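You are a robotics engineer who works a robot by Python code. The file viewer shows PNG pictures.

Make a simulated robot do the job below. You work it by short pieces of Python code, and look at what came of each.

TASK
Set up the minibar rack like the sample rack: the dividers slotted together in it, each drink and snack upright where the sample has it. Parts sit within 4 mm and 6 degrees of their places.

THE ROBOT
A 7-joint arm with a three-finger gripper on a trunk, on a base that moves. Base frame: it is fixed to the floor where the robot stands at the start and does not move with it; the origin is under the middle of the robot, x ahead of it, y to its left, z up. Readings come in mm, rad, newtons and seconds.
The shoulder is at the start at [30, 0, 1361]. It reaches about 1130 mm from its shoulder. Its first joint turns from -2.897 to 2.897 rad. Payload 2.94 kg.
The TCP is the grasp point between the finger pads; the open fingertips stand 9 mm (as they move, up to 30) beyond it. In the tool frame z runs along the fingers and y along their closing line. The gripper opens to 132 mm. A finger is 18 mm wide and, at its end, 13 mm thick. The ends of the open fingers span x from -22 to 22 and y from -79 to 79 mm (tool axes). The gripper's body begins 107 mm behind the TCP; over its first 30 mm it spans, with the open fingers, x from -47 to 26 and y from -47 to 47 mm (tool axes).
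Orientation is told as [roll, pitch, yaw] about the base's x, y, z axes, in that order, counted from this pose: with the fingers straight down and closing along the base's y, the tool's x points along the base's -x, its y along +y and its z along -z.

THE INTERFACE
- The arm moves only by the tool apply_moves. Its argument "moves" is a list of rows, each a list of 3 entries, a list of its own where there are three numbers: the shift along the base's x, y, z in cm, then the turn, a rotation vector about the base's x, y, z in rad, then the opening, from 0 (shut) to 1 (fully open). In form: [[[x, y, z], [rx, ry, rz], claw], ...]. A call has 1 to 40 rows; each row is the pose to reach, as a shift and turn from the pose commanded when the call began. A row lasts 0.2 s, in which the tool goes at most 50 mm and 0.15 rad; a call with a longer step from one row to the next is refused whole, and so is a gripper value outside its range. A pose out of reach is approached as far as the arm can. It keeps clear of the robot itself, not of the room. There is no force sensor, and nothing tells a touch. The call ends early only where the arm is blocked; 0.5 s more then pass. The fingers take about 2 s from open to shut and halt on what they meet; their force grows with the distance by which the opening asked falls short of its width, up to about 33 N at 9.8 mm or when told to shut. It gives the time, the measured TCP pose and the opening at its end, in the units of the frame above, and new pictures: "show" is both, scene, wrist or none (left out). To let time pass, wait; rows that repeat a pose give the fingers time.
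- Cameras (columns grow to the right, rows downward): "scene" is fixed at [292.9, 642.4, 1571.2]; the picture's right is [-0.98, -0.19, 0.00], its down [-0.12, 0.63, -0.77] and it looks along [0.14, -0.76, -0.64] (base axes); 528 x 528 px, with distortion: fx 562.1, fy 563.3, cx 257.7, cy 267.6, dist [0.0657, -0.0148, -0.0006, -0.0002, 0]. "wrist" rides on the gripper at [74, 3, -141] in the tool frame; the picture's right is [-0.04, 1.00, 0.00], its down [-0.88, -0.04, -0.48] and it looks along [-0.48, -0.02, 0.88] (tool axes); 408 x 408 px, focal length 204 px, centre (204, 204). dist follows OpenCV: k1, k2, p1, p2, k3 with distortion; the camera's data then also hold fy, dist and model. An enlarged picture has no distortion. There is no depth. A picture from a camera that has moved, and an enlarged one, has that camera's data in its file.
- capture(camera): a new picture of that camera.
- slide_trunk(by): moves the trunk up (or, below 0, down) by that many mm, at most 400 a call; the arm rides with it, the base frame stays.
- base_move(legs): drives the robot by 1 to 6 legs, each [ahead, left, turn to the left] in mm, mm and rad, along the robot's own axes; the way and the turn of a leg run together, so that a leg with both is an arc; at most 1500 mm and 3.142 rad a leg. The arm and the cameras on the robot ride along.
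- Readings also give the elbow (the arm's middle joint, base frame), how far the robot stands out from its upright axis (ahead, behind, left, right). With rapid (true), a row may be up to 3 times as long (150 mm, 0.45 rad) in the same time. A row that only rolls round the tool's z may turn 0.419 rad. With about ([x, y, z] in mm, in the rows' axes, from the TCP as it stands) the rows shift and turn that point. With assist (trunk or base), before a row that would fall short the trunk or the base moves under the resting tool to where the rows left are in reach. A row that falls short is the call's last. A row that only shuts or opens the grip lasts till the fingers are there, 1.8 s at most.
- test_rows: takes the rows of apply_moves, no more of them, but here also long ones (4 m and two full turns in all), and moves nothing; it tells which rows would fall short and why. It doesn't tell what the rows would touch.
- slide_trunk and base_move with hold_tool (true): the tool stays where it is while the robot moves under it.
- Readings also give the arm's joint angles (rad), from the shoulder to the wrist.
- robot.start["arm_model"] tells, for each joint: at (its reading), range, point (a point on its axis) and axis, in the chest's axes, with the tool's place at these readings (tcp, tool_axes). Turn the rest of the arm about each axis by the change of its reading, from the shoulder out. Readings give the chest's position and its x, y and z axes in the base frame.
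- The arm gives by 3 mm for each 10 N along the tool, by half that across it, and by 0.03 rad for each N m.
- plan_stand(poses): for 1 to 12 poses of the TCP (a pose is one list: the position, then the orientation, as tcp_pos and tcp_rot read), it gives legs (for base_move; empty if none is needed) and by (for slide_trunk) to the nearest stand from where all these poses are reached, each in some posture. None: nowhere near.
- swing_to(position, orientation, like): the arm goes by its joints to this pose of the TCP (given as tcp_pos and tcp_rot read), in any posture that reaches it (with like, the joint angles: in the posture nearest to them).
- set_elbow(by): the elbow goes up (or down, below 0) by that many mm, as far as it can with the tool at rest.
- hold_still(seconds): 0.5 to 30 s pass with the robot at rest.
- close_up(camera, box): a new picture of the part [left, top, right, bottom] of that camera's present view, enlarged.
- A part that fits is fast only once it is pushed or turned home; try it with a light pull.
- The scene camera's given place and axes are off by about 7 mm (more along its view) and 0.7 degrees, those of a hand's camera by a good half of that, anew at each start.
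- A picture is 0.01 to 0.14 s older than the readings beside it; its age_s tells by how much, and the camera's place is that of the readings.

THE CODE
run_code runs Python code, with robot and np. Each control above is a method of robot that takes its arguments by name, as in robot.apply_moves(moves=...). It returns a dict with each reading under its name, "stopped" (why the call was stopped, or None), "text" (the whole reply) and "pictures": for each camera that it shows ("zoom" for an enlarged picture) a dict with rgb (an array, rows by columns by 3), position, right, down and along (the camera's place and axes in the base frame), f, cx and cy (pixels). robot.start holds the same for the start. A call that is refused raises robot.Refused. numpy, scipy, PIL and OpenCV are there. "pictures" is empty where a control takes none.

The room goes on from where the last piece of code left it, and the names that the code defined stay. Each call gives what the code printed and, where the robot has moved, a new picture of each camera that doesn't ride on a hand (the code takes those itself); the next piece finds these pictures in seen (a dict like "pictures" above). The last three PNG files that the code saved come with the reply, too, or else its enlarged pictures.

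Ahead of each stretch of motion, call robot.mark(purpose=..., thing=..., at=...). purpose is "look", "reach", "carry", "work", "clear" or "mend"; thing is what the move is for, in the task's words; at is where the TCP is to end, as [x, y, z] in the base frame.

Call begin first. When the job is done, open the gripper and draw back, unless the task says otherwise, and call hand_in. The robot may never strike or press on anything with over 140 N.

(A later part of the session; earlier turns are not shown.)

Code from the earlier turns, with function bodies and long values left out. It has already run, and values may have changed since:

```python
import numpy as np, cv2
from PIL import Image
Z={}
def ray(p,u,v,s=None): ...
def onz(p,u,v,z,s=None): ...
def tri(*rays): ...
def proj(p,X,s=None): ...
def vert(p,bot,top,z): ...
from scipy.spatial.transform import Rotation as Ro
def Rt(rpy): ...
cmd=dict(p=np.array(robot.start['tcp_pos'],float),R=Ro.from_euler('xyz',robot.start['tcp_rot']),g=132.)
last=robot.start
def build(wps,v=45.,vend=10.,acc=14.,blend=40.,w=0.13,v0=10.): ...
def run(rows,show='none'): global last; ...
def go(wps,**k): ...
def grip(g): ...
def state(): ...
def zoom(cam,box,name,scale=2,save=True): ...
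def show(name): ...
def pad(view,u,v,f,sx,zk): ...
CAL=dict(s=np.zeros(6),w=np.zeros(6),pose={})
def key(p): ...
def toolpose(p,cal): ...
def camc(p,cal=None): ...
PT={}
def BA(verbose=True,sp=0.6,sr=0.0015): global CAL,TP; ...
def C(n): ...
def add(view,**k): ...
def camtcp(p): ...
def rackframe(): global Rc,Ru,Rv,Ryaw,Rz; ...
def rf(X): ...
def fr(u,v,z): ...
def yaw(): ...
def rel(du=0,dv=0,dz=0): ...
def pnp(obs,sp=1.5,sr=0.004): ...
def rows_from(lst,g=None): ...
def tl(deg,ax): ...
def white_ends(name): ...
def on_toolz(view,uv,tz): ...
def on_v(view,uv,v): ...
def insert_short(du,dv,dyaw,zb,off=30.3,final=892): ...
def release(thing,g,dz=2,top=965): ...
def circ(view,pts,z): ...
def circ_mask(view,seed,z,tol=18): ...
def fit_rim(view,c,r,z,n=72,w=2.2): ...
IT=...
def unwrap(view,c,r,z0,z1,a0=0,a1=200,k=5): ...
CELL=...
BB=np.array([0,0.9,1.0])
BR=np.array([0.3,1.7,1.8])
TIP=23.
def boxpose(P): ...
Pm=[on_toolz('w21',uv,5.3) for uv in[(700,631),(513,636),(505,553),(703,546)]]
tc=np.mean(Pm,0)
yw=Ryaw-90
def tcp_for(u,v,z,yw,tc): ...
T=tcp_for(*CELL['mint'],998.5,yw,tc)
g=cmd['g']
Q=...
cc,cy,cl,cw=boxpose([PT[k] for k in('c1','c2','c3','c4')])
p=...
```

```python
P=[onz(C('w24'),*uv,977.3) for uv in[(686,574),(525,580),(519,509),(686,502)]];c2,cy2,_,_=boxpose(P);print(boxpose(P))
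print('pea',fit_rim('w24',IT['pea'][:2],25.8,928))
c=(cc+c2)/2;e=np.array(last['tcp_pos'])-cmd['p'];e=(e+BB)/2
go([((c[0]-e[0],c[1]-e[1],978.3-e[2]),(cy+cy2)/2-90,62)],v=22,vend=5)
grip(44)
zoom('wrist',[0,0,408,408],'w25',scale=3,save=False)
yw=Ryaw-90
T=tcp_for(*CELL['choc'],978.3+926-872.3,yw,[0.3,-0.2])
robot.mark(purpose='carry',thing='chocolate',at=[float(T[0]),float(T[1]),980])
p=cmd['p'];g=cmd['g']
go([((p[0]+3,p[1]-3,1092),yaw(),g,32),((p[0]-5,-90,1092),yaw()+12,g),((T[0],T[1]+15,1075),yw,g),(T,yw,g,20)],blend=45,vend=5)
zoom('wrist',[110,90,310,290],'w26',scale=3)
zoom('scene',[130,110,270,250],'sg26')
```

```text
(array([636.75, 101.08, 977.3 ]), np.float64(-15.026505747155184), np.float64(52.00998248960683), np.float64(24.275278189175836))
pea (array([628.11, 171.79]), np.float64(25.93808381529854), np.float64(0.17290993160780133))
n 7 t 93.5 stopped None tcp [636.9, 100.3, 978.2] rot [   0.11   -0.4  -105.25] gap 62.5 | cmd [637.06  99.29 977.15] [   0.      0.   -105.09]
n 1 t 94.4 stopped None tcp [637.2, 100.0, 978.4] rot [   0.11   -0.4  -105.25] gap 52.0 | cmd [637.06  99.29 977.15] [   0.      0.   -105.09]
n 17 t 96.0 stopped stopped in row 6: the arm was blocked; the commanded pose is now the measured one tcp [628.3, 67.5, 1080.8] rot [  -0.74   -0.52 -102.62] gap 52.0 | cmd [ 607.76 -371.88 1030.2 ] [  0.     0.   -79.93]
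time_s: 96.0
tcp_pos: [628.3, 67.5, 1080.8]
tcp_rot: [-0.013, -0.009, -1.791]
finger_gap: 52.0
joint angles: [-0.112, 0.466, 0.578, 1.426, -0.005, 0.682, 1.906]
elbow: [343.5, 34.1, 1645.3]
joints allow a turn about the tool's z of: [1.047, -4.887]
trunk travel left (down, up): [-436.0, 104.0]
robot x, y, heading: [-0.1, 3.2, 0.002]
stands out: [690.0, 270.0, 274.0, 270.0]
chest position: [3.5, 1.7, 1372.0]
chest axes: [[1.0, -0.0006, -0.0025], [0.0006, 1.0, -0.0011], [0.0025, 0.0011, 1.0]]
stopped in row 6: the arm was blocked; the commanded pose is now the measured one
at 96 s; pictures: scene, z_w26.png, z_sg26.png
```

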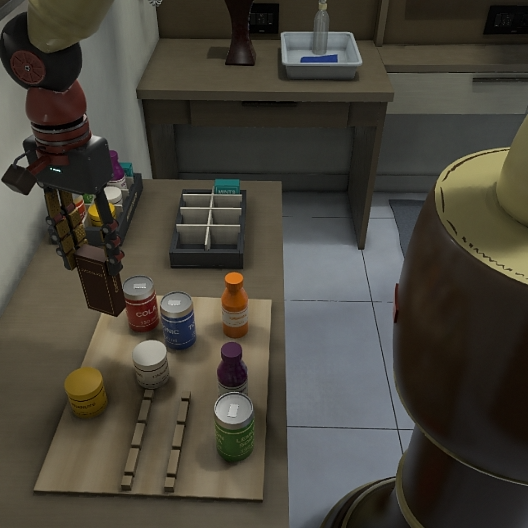

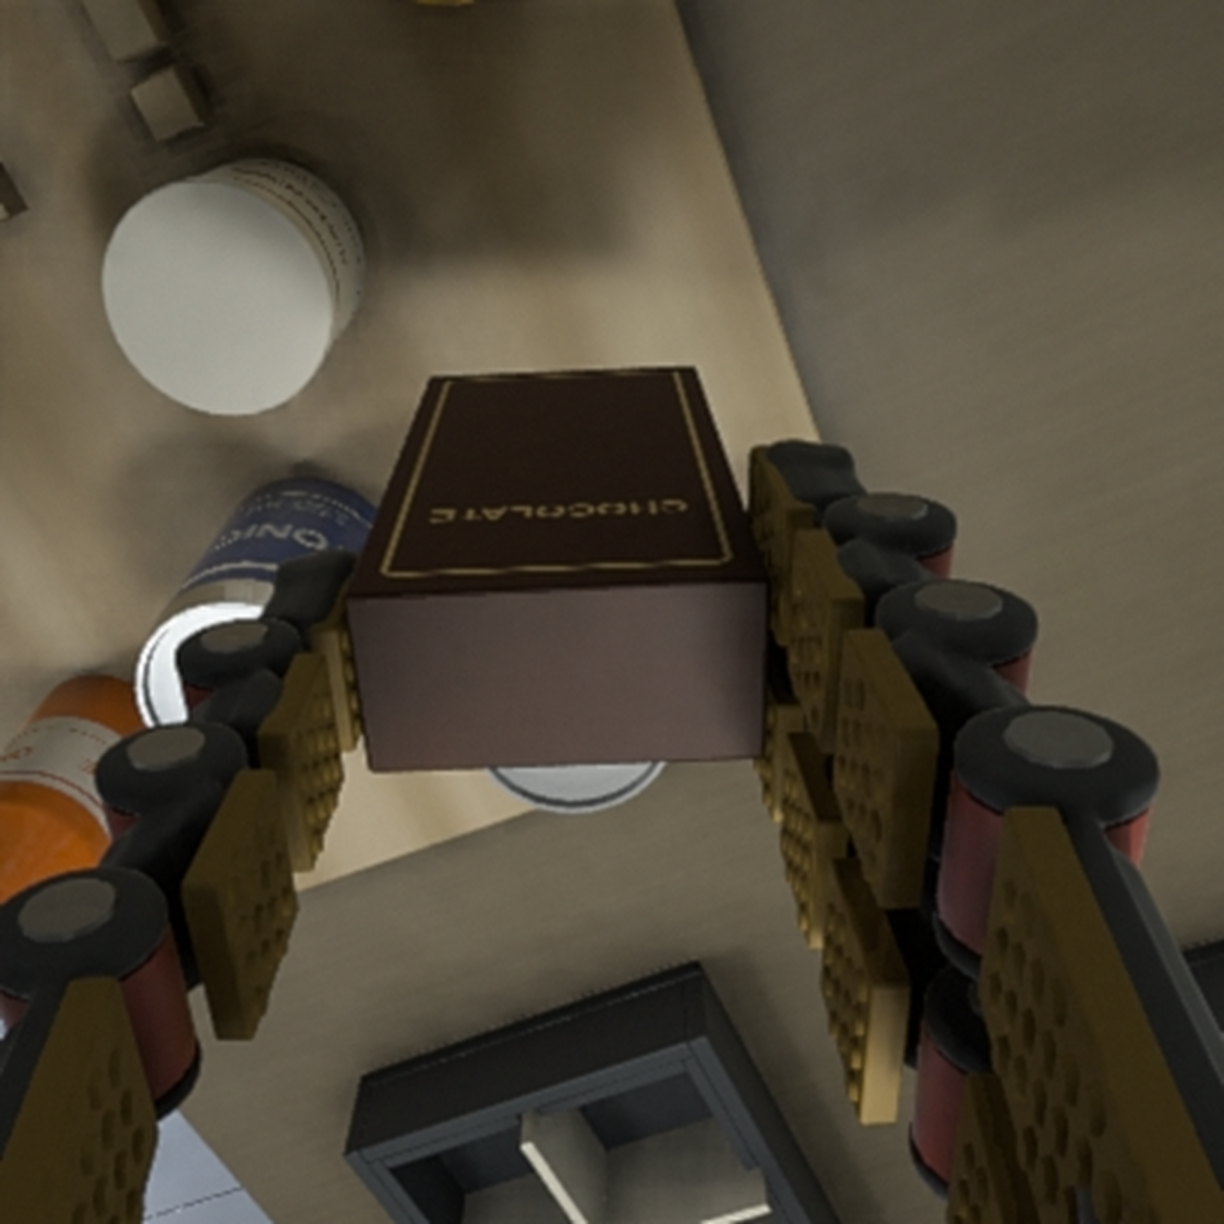

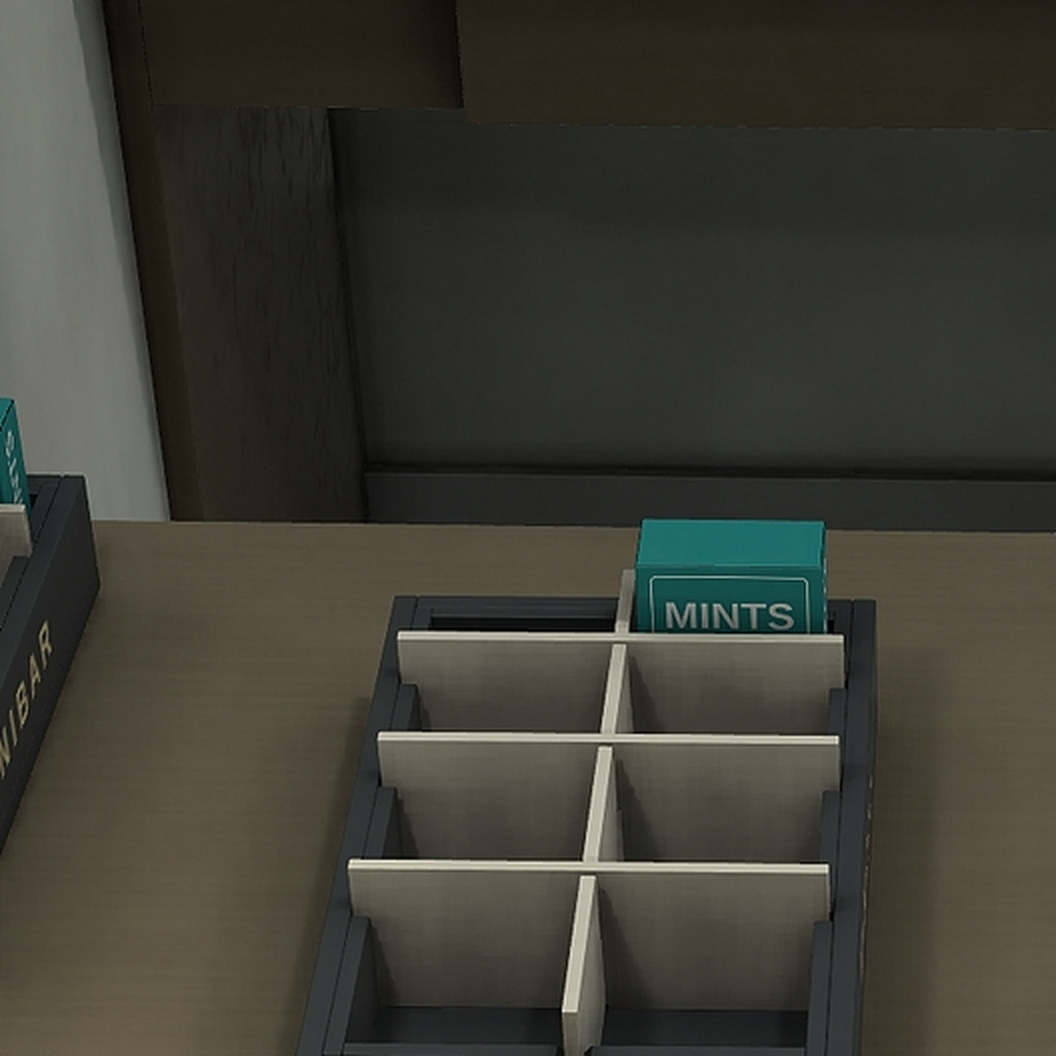

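```python
cmd['p']=np.array(last['tcp_pos'],float);cmd['R']=Ro.from_euler('xyz',last['tcp_rot'])
zoom('scene',[0,0,200,200],'sg27')
zoom('scene',[55,260,275,480],'items3',save=False)
zoom('wrist',[0,0,408,408],'w27',scale=2)
a=Z['items2']['rgb'].astype(int);b=Z['items3']['rgb'].astype(int)
Image.fromarray(np.hstack([b.astype(np.uint8),np.clip(np.abs(a-b)*3,0,255).astype(np.uint8)])).save('diff.png')
print([on_toolz('w25',uv,1.1) for uv in[(700,640)]])
print([on_toolz('w26',uv,1.1) for uv in[(761,756),(369,771),(346,599),(767,581)]],[on_toolz('w26',uv,106.1) for uv in[(429,378),(696,367)]])
rows=[[[-2,-44,-1],[0,0,.39],44/132]];print(robot.test_rows(moves=rows)['text'])
```

```text
[array([-12.38,  24.64,   1.1 ])]
[array([-12.74,  25.58,   1.1 ]), array([-12.9 , -26.04,   1.1 ]), array([ 11.86, -25.88,   1.1 ]), array([12.11, 25.58,  1.1 ])] [array([ 12.63, -26.43, 106.1 ]), array([ 12.61,  25.88, 106.1 ])]
every row is in reach
at 96 s; pictures: scene, z_sg27.png, z_w27.png, diff.png
```

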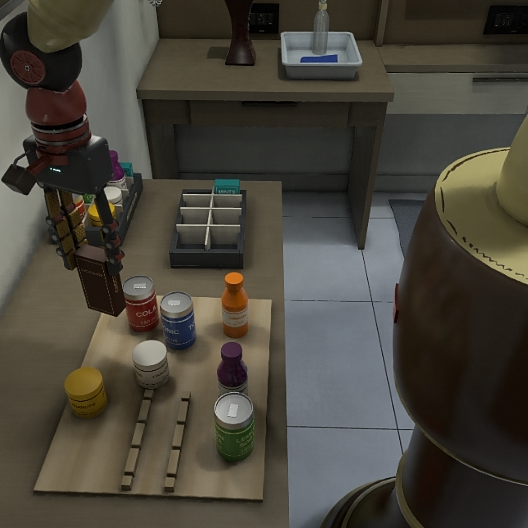

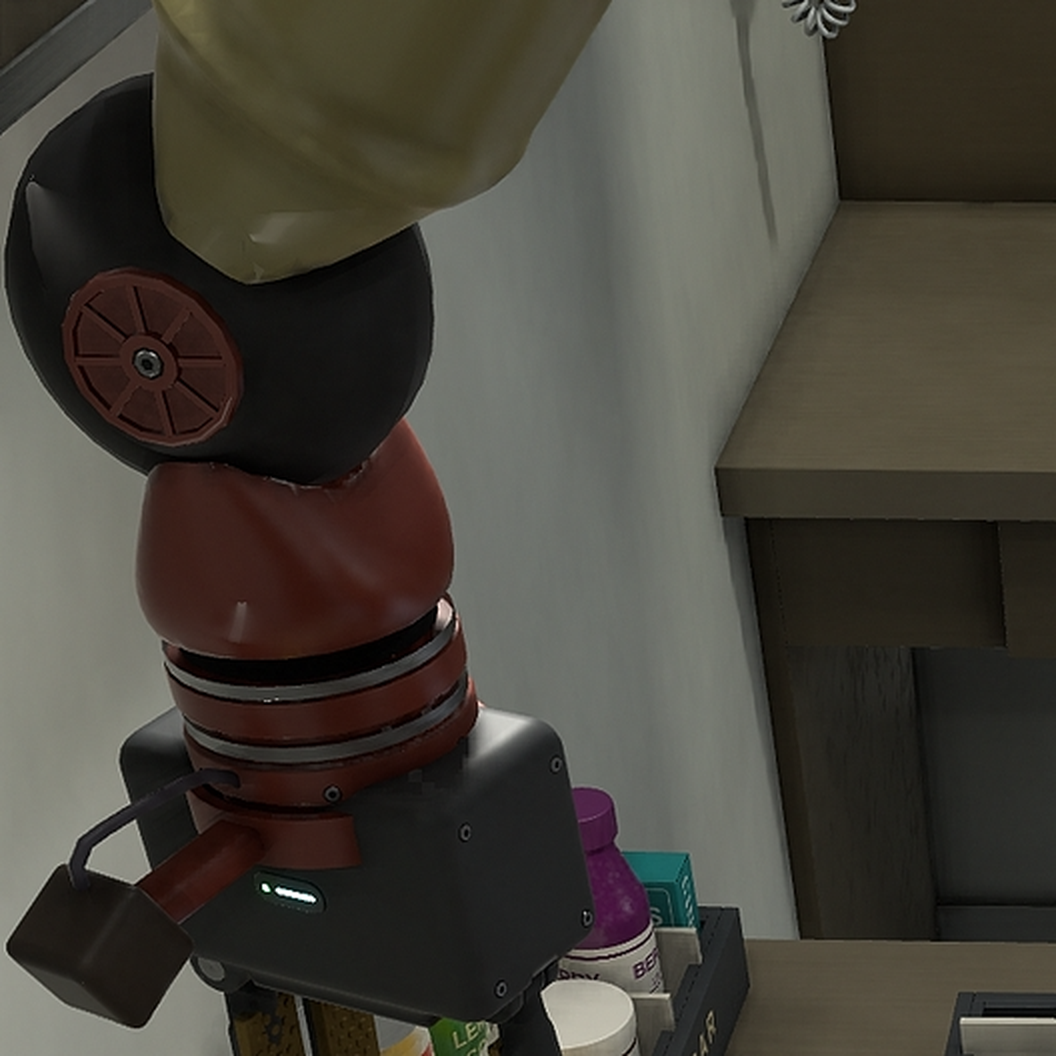

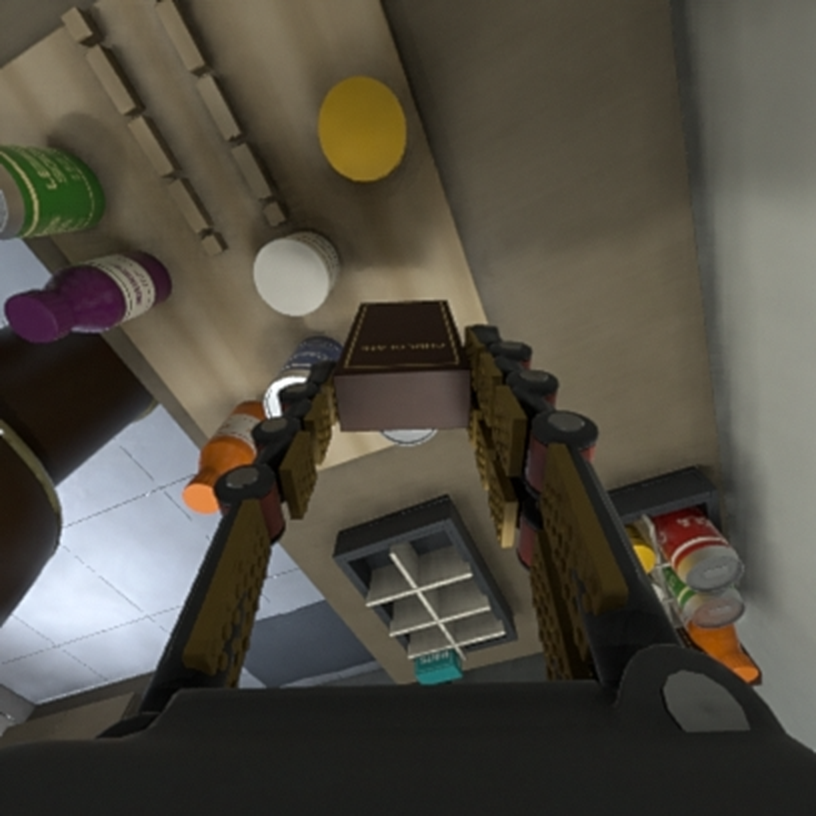

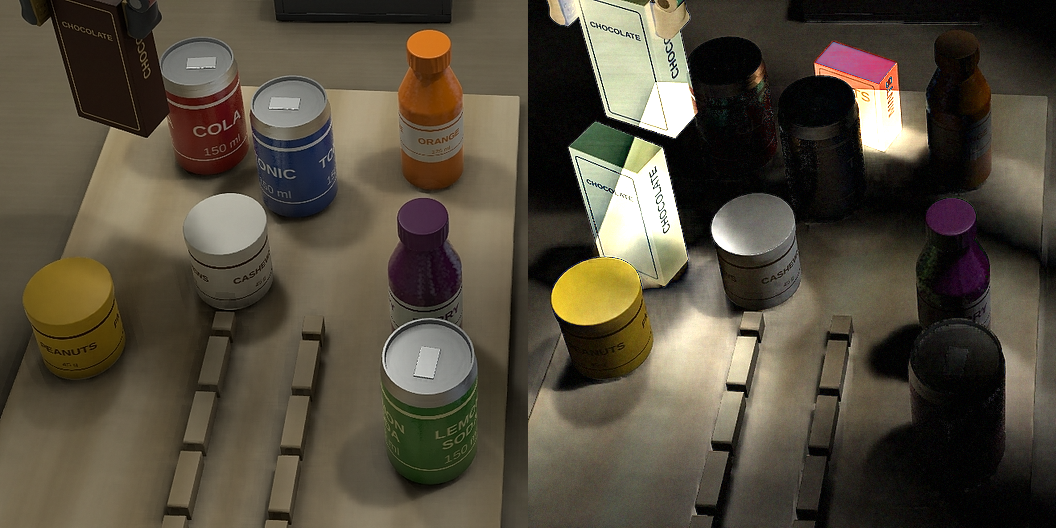

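```python
zoom('scene',[0,0,60,60],'sg28')
cU=np.array([np.cos(np.radians(8)),np.sin(np.radians(8)),0])
for uv in[(0,135),(150,14),(0,70),(85,0)]:
    o,d=ray(C('sg27'),*uv);print(uv,'u0',o@cU,'z0',o[2],'slope',d[2]/(d@cU),[ (o+d*(u-o@cU)/(d@cU)).round() for u in(620,660,700,840)])
print('wall',[onz(C('w27'),*uv,865)@cU for uv in[(672,10),(700,280),(718,450)]])
W=np.array(last['tcp_pos'])-Rt(last['tcp_rot'])[:,2]*268;print('wrist centre',W,W@cU,proj(C('sg27'),W))
for uv in[(5,265),(432,300),(60,120),(100,88)]:
    o,d=ray(C('sg27'),*uv);print('ball r',np.linalg.norm(np.cross(W-o,d)))
```

```text
(0, 135) u0 372.9799521626052 z0 1571.2910770753972 slope -0.6213691692525087 [array([ 601.,  176., 1418.]), array([ 652.,  101., 1393.]), array([ 703.,   26., 1368.]), array([ 881., -235., 1281.])]
(150, 14) u0 372.9799521626052 z0 1571.2910770753972 slope -0.6192245115427764 [array([ 611.,  108., 1418.]), array([ 663.,   22., 1394.]), array([ 716.,  -64., 1369.]), array([ 899., -363., 1282.])]
(0, 70) u0 372.9799521626052 z0 1571.2910770753972 slope -0.5874071378434487 [array([ 602.,  170., 1426.]), array([ 653.,   94., 1403.]), array([ 704.,   18., 1379.]), array([ 883., -246., 1297.])]
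(85, 0) u0 372.9799521626052 z0 1571.2910770753972 slope -0.5834959191274929 [array([ 607.,  132., 1427.]), array([ 659.,   51., 1404.]), array([ 711.,  -31., 1380.]), array([ 893., -317., 1299.])]
wall [np.float64(853.0112201611123), np.float64(856.9293830745602), np.float64(861.2891155642116)]
wrist centre [ 632.23   69.09 1348.77] 635.6896116570258 [232.61 316.45]
ball r 42.92759712838293
ball r 40.01633379763648
ball r 46.11834425790696
ball r 47.05831443619781
at 96 s; pictures: z_sg28.png
```

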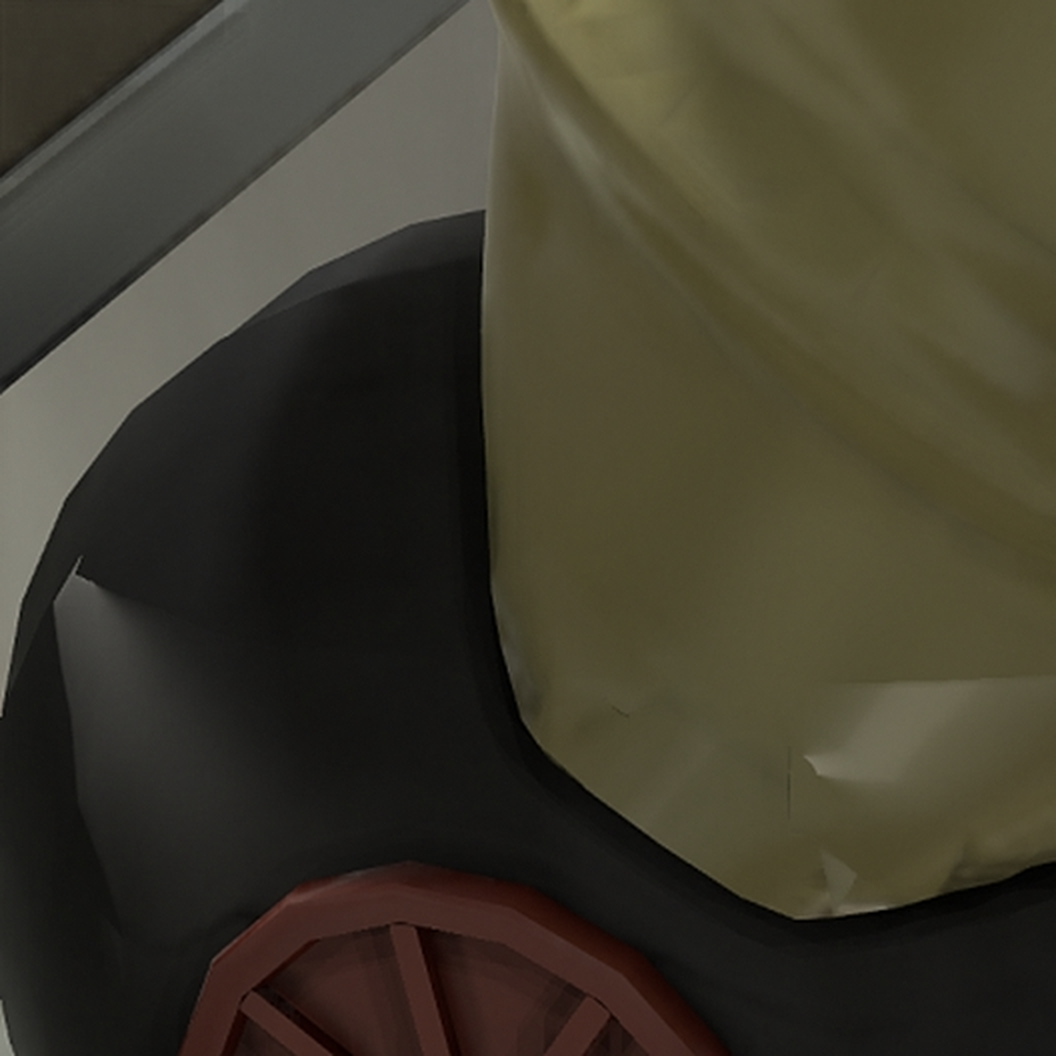

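```python
def zlim(p): u=np.array(p)@cU;return min(1056-1.04*(u-620),1068-0.62*(u-620))
def run(rows,show='none'):
    global last
    r=robot.apply_moves(moves=rows)
    e=rows[-1];last=r
    if r['stopped']:
        cmd['p']=np.array(r['tcp_pos'],float);cmd['R']=Ro.from_euler('xyz',r['tcp_rot']);print(r['text']);raise RuntimeError('stopped')
    cmd['p']=cmd['p']+np.array(e[0])*10;cmd['R']=Ro.from_rotvec(e[1])*cmd['R'];cmd['g']=e[2]*132
    print('n',len(rows),'t',r['time_s'],'tcp',r['tcp_pos'],'rot',np.degrees(r['tcp_rot']),'gap',r['finger_gap'],'| cmd',cmd['p'],cmd['R'].as_euler('xyz',degrees=True))
    return r
def go(wps,skip=0,**k):
    rows=build(wps,**k)
    m=min(zlim(cmd['p']+np.array(r[0])*10)-(cmd['p'][2]+r[0][2]*10) for r in rows[skip:])
    assert m>0,('too near the shelf',m)
    return run(rows)
cmd['g']=44
T=tcp_for(*CELL['choc'],978.3+926-872.3,yw,[0.0,-0.2])+[0,.8,.8]
robot.mark(purpose='carry',thing='chocolate',at=[float(T[0]),float(T[1]),980])
go([((585,45,1079),-100,44,25),((585,-90,1079),-92,44),((T[0],T[1]+15,1068),yw,44),(T,yw,44,20)],blend=35,vend=5,skip=3,v0=7)
zoom('wrist',[110,90,310,290],'w29',scale=3)
zoom('scene',[130,110,270,250],'sg29')
```

```text
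n 14 t 100.0 tcp [609.8, -367.8, 1034.0] rot [  0.11   0.4  -80.1 ] gap 52.0 | cmd [ 607.71 -370.78 1031.  ] [  0.     0.   -79.93]
at 100 s; pictures: scene, z_w29.png, z_sg29.png
```

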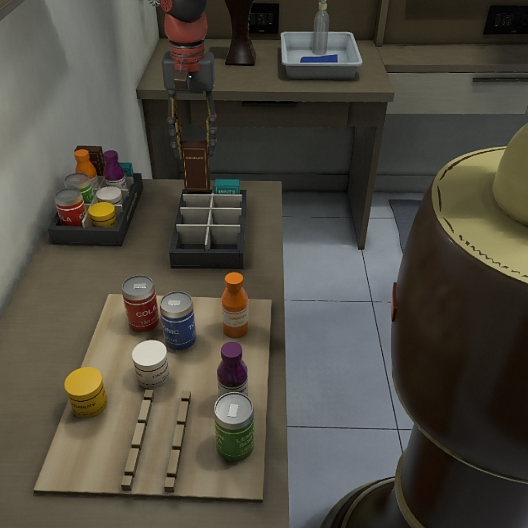

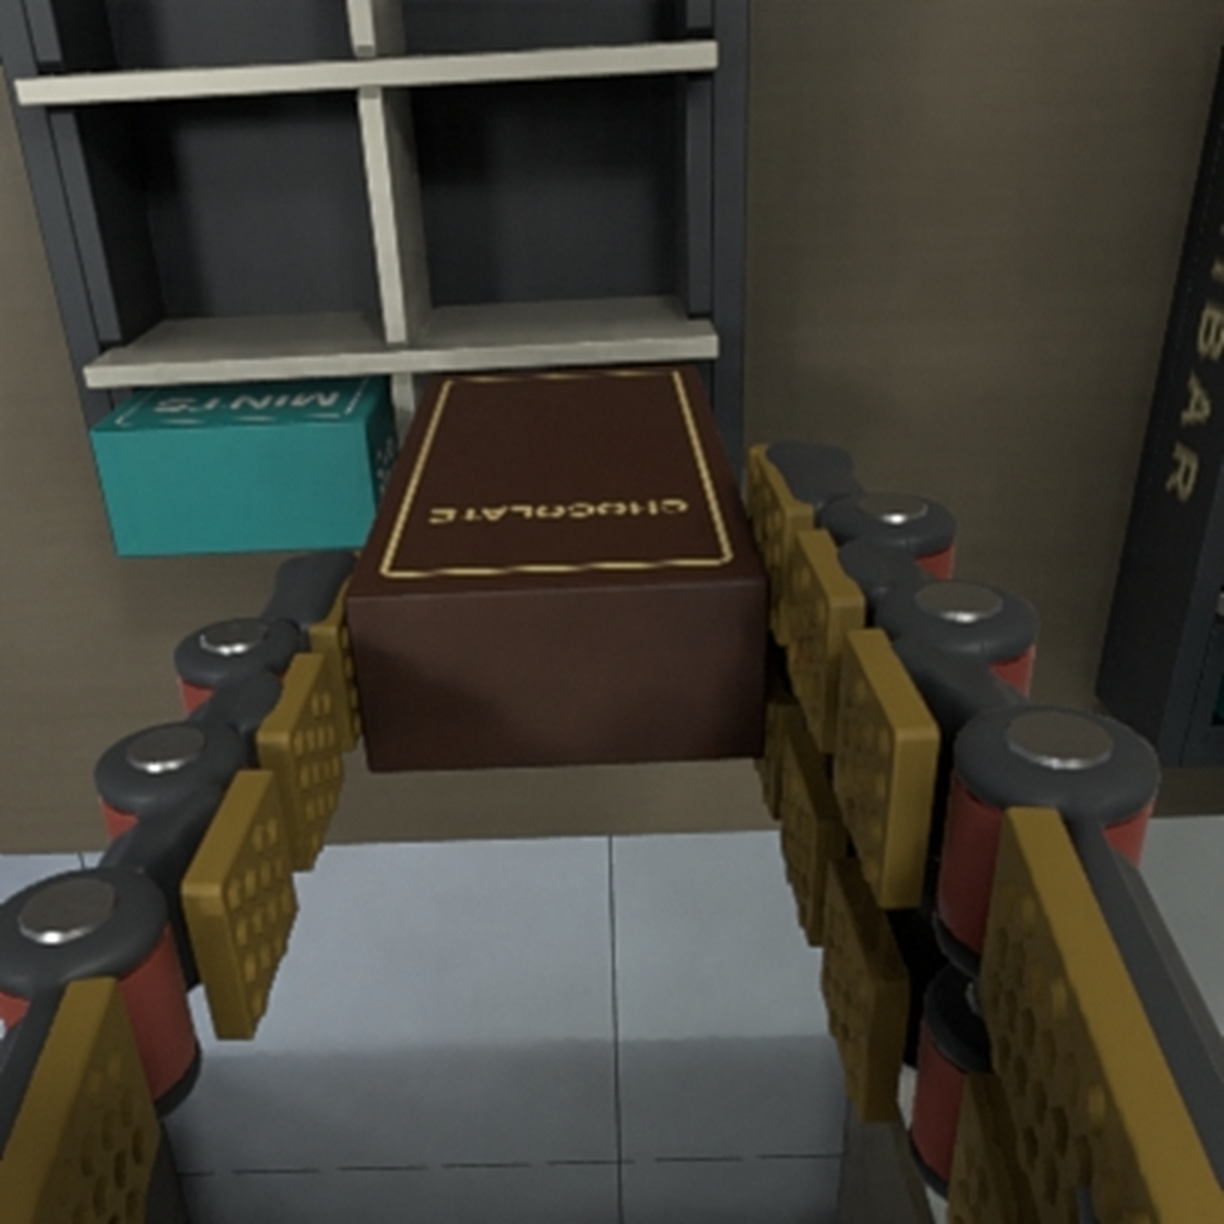

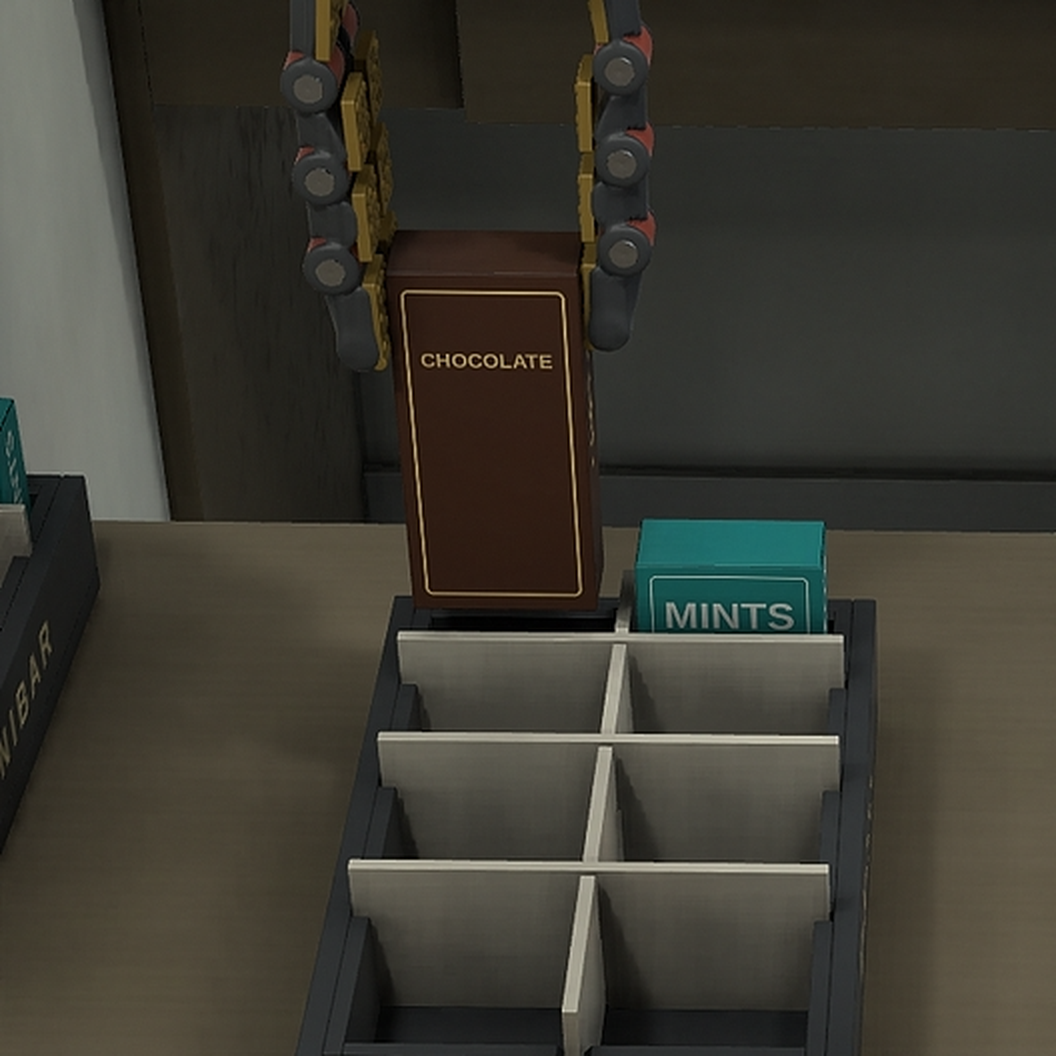

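```python
tp,tR=pnp([('w29',fr(-63.2,-69.7,920.3),85,377),('w29',fr(63.3,-69.7,920.3),718,346),('w29',fr(-63.2,-17.8,920.3),16,94),('w29',fr(63.3,-17.8,920.3),716,55)])
Q=[rf(tri(ray(C('w29'),*a),ray(C('sg29'),*b))[0]) for a,b in[((429,378),(598,611)),((696,367),(413,607)),((346,599),(579,276)),((767,581),(386,274))]];print(Q)
print('mints',[rf(onz(C('w29'),*uv,941)) for uv in[(92,432),(366,420),(117,556)]],[rf(onz(C('sg29'),*uv,941)) for uv in[(643,519),(825,521),(822,570),(636,566)]])
print(rf(tp),rf(cmd['p']))
```

```text
pose corr [-0.07  0.3  -1.17] [-0.02 -0.05 -0.17] res [-0.02  0.34 -1.06  0.5   0.88 -0.83  0.09 -0.14]
[array([  6.71, -71.2 , 928.05]), array([ 58.92, -71.34, 928.78]), array([   6.63,  -73.07, 1031.67]), array([  58.26,  -72.96, 1031.98])]
mints [array([-55.96, -75.15, 941.  ]), array([ -4.15, -75.35, 941.  ]), array([ -56.74, -100.09,  941.  ])] [array([  -4.7 , -100.08,  941.  ]), array([-56.9 , -99.85, 941.  ]), array([-57.07, -73.16, 941.  ]), array([ -4.56, -74.43, 941.  ])]
[  32.72  -84.95 1032.83] [  30.15  -87.83 1031.  ]
at 100 s; pictures: none, as the robot has not moved
```

```python
Rn=Ro.from_rotvec(-np.radians(.6)*Ru)*cmd['R']
go([(rel(-2.3,-2.2,-2),Rn,44,4),(rel(-2.3,-2.2,-53.3),Rn,44,15)],v0=3,vend=3,acc=8,blend=1.5)
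zoom('wrist',[110,90,310,290],'w30',scale=3)
zoom('scene',[150,130,270,250],'sg30')
```

```text
n 6 t 101.5 tcp [608.7, -370.7, 978.6] rot [  0.4   -0.23 -80.21] gap 52.0 | cmd [ 605.83 -373.35  977.7 ] [  0.    -0.6  -79.93]
at 102 s; pictures: scene, z_w30.png, z_sg30.png
```

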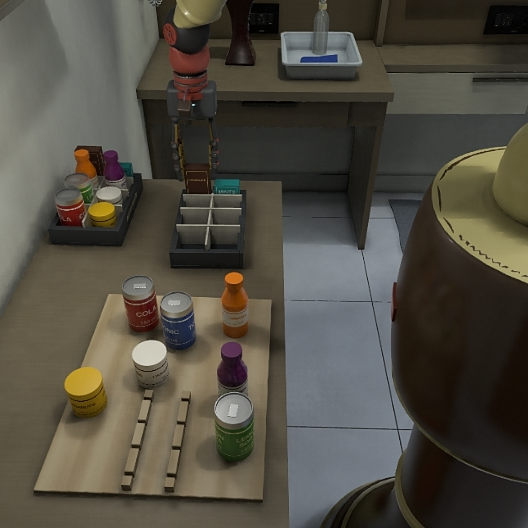

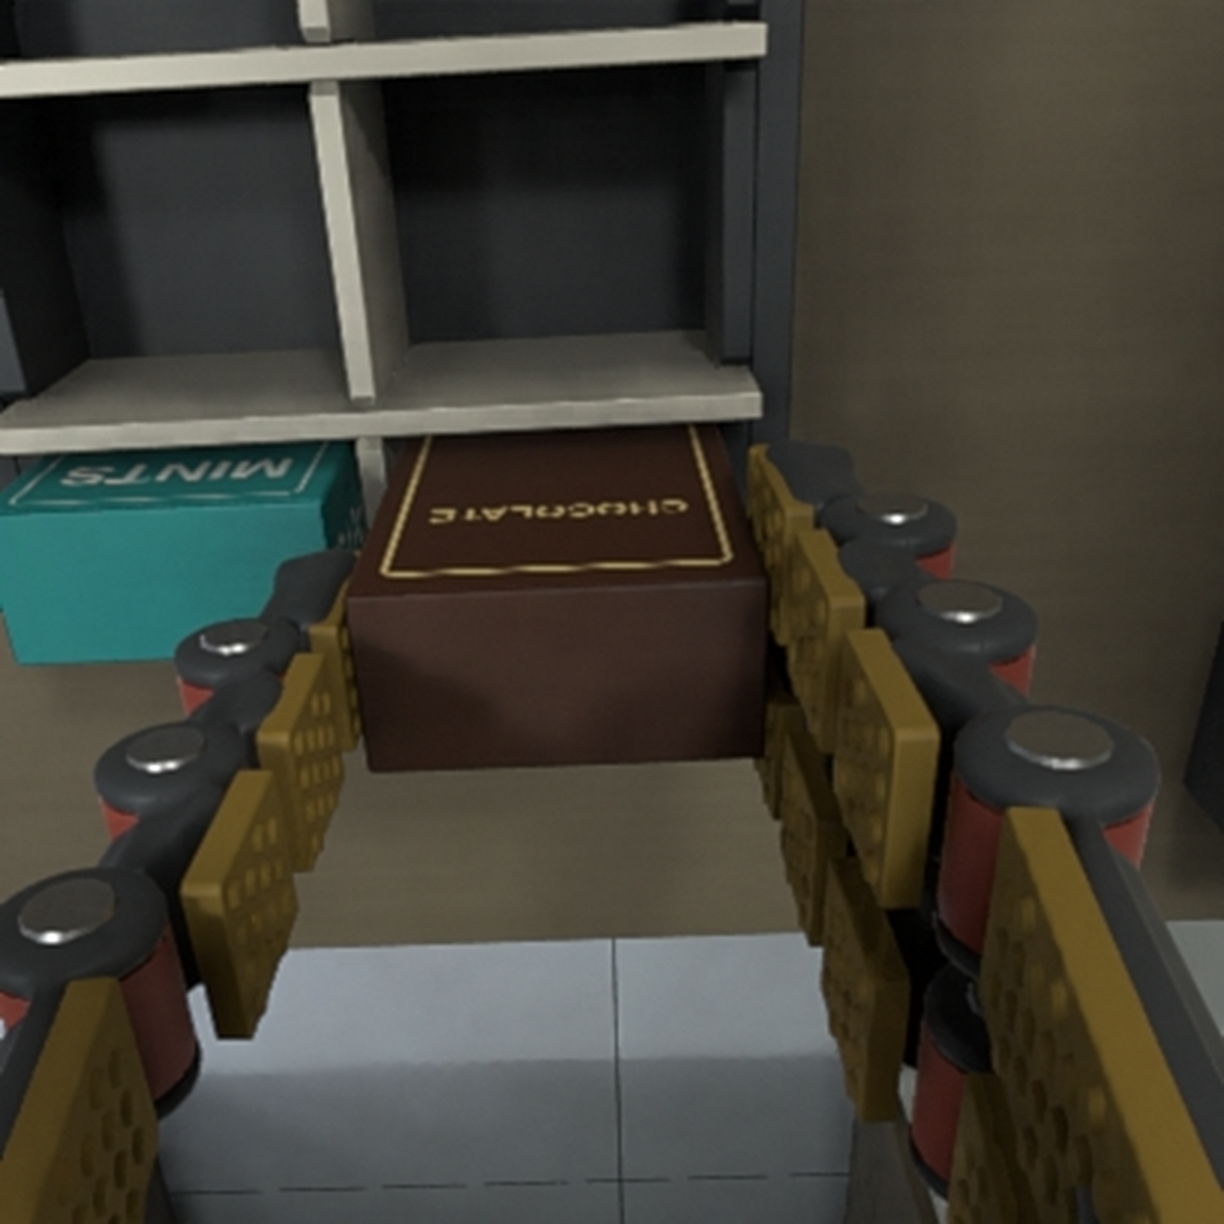

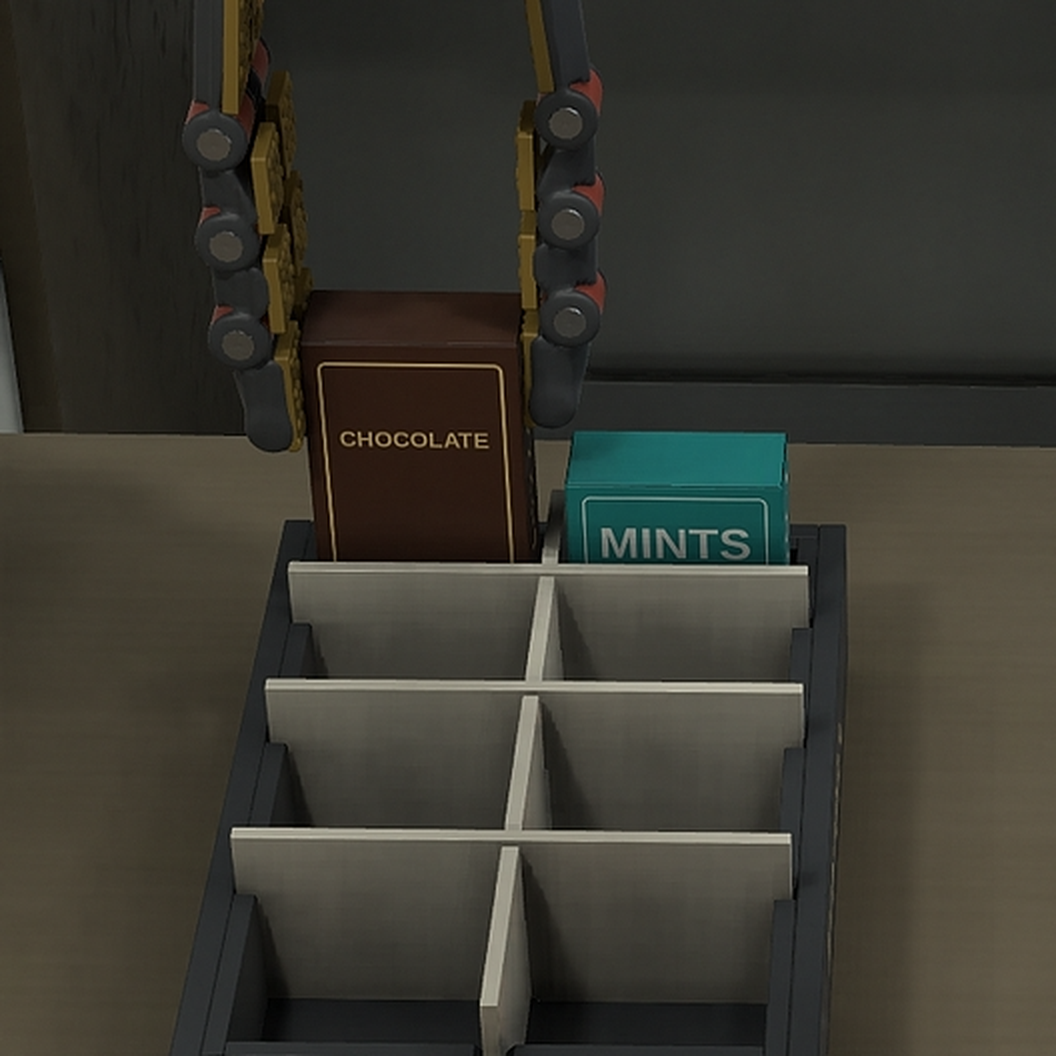

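```python
tp,tR=pnp([('w30',fr(63.3,-69.7,920.3),762,405),('w30',fr(63.3,-17.8,920.3),766,39),('w30',fr(0,-17.8,920.3),320,61),('w30',fr(0,-69.7,920.3),366,425)])
Q=[rf(tri(ray(C('w30'),*a),ray(C('sg30'),*b))[0]) for a,b in[((346,599),(518,347)),((767,581),(303,345)),((761,756),(313,291))]];print(Q,rf(tp))
print(rf(tri(ray(C('w30'),323,503),ray(C('sg30'),566,485))[0]))
```

```text
pose corr [-0.55  0.75  0.3 ] [ 0.04  0.01 -0.03] res [-0.65 -0.02  0.94 -0.2  -0.39  0.4  -0.07 -0.33]
[array([  5.16, -74.59, 978.75]), array([ 56.23, -74.8 , 978.68]), array([ 56.22, -98.97, 979.62])] [ 30.73 -87.09 978.9 ]
[ -4.36 -75.65 940.32]
at 102 s; pictures: none, as the robot has not moved
```

```python
for a,b in[((350,553),(531,424)),((752,447),(297,449))]:
    X,e=tri(ray(C('w30'),*a),ray(C('sg30'),*b));print(tR.T@(X-tp),e)
print(tR.T@(fr(*on_v('sg30',(551,428),-80))-tp),tR.T@(fr(*on_v('sg30',(272,451),-67))-tp))
cmd['p']=cmd['p']+[1.8,1.3,-.2];cmd['R']=Ro.from_euler('xyz',[.25,-.25,-80.05],degrees=True)
release('chocolate',63,dz=0,top=1020)
G=np.array([*IT['cash'][:2],943])-BB
robot.mark(purpose='reach',thing='cashews',at=[float(a) for a in G])
p=cmd['p']
go([((p[0],p[1],1030),-80,63,30),((p[0]-25,p[1]+120,1030),-80,66),((G[0],G[1]-5,1020),-80,66),((G[0],G[1],968),-80,66,25)],vend=6,blend=25)
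zoom('wrist',[0,0,408,408],'w31',scale=3)
print(fit_rim('w31',IT['cash'][:2],25.8,928))
```

```text
[  9.97 -28.25  21.95] [0.7468530425292564, 0.7468530425294215]
[22.11 26.79 23.05] [0.5583131841668756, 0.5583131841666515]
[  6.99 -32.    25.1 ] [20.36 33.68 24.77]
n 2 t 102.5 tcp [608.3, -370.7, 979.8] rot [  0.29  -0.17 -80.04] gap 63.1 | cmd [ 607.63 -372.05  977.5 ] [  0.25  -0.25 -80.05]
n 15 t 106.7 tcp [555.8, 101.2, 968.5] rot [  0.17  -0.17 -80.04] gap 66.4 | cmd [555.6 100.6 968. ] [  0.   0. -80.]
(array([553.86, 102.02]), np.float64(25.829230957942265), np.float64(0.14868753020023817))
at 107 s; pictures: scene, z_w31.png
```

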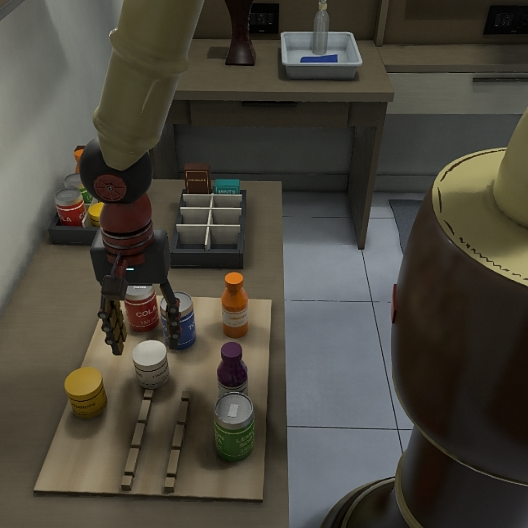

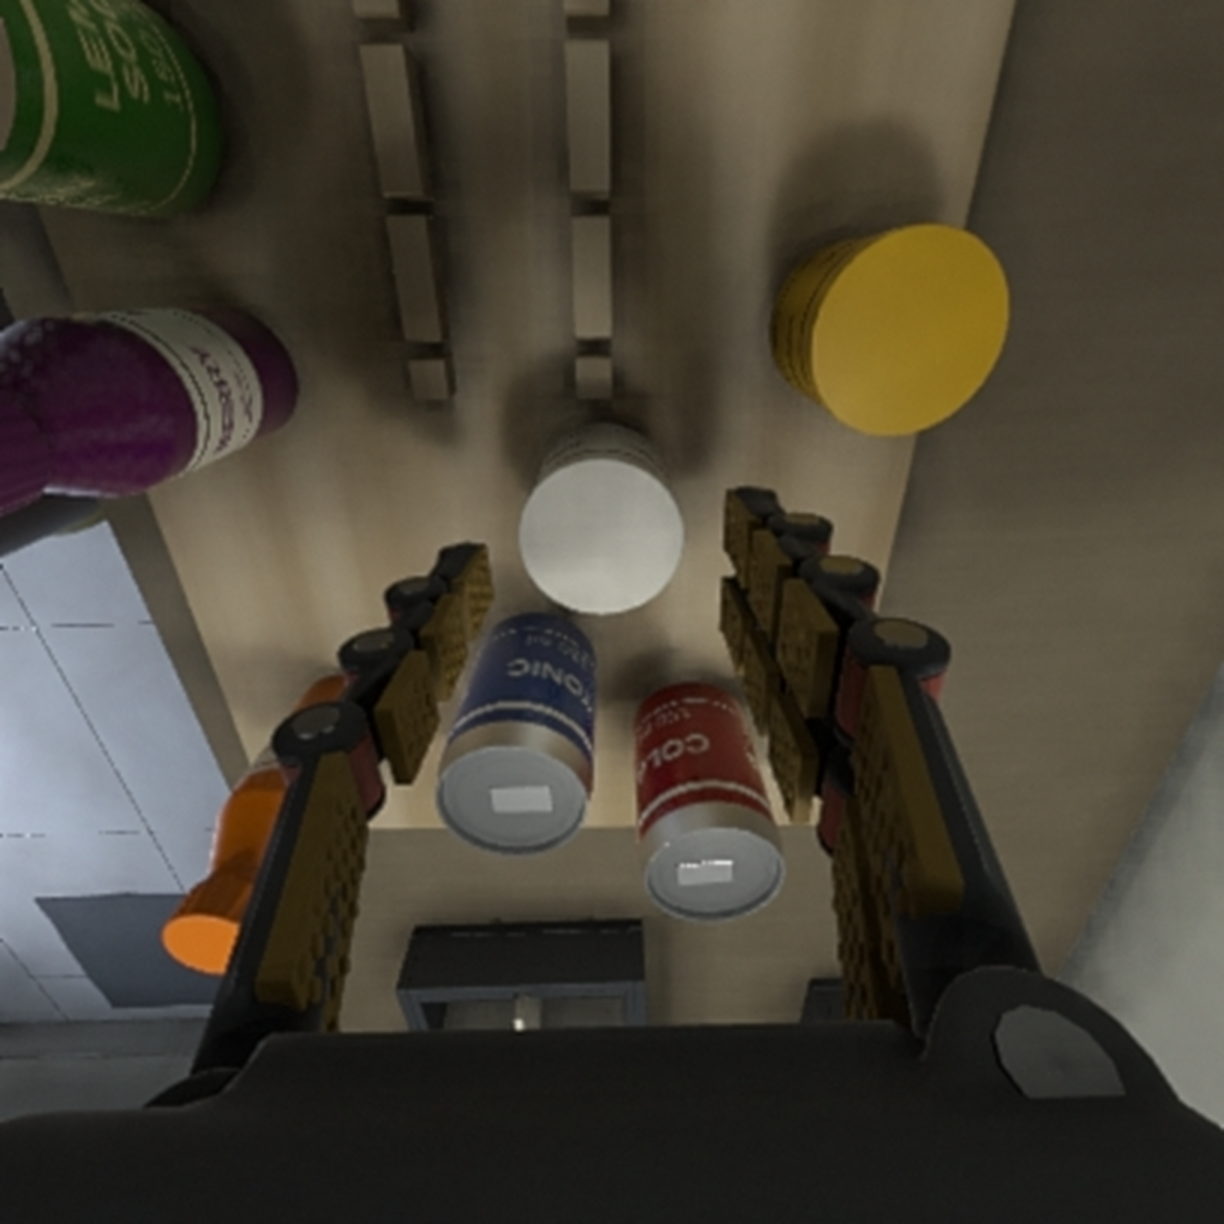

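```python
def inhand(view,tz,r,c0=(0,0),w=2.5):
    tp,tR=toolpose(Z[view],CAL);X=tp+tR@np.array([c0[0],c0[1],tz]);c,rr,e=fit_rim(view,X[:2],r,X[2],w=w)
    t=tR.T@(np.array([c[0],c[1],X[2]])-tp);print('in hand',t,rr,e);return t
go([((cmd['p'][0]-1.6,cmd['p'][1]+.7,943.0),-80,61)],v=18,vend=4)
grip(43)
zoom('wrist',[130,120,280,270],'w32',scale=3)
tz=last['tcp_pos'][2]-928;t=inhand('w32',tz,25.8)
zoom('scene',[100,300,200,400],'sg32')
```

```text
n 7 t 108.8 tcp [555.2, 102.8, 943.0] rot [  0.11  -0.17 -79.98] gap 60.3 | cmd [554.  101.3 943. ] [  0.   0. -80.]
n 1 t 110.3 tcp [555.3, 101.4, 942.4] rot [  0.    -0.17 -79.98] gap 51.2 | cmd [554.  101.3 943. ] [  0.   0. -80.]
in hand [ 1.02 -0.03 14.4 ] 25.617499648556425 0.12126586195559419
at 110 s; pictures: scene, z_w32.png, z_sg32.png
```

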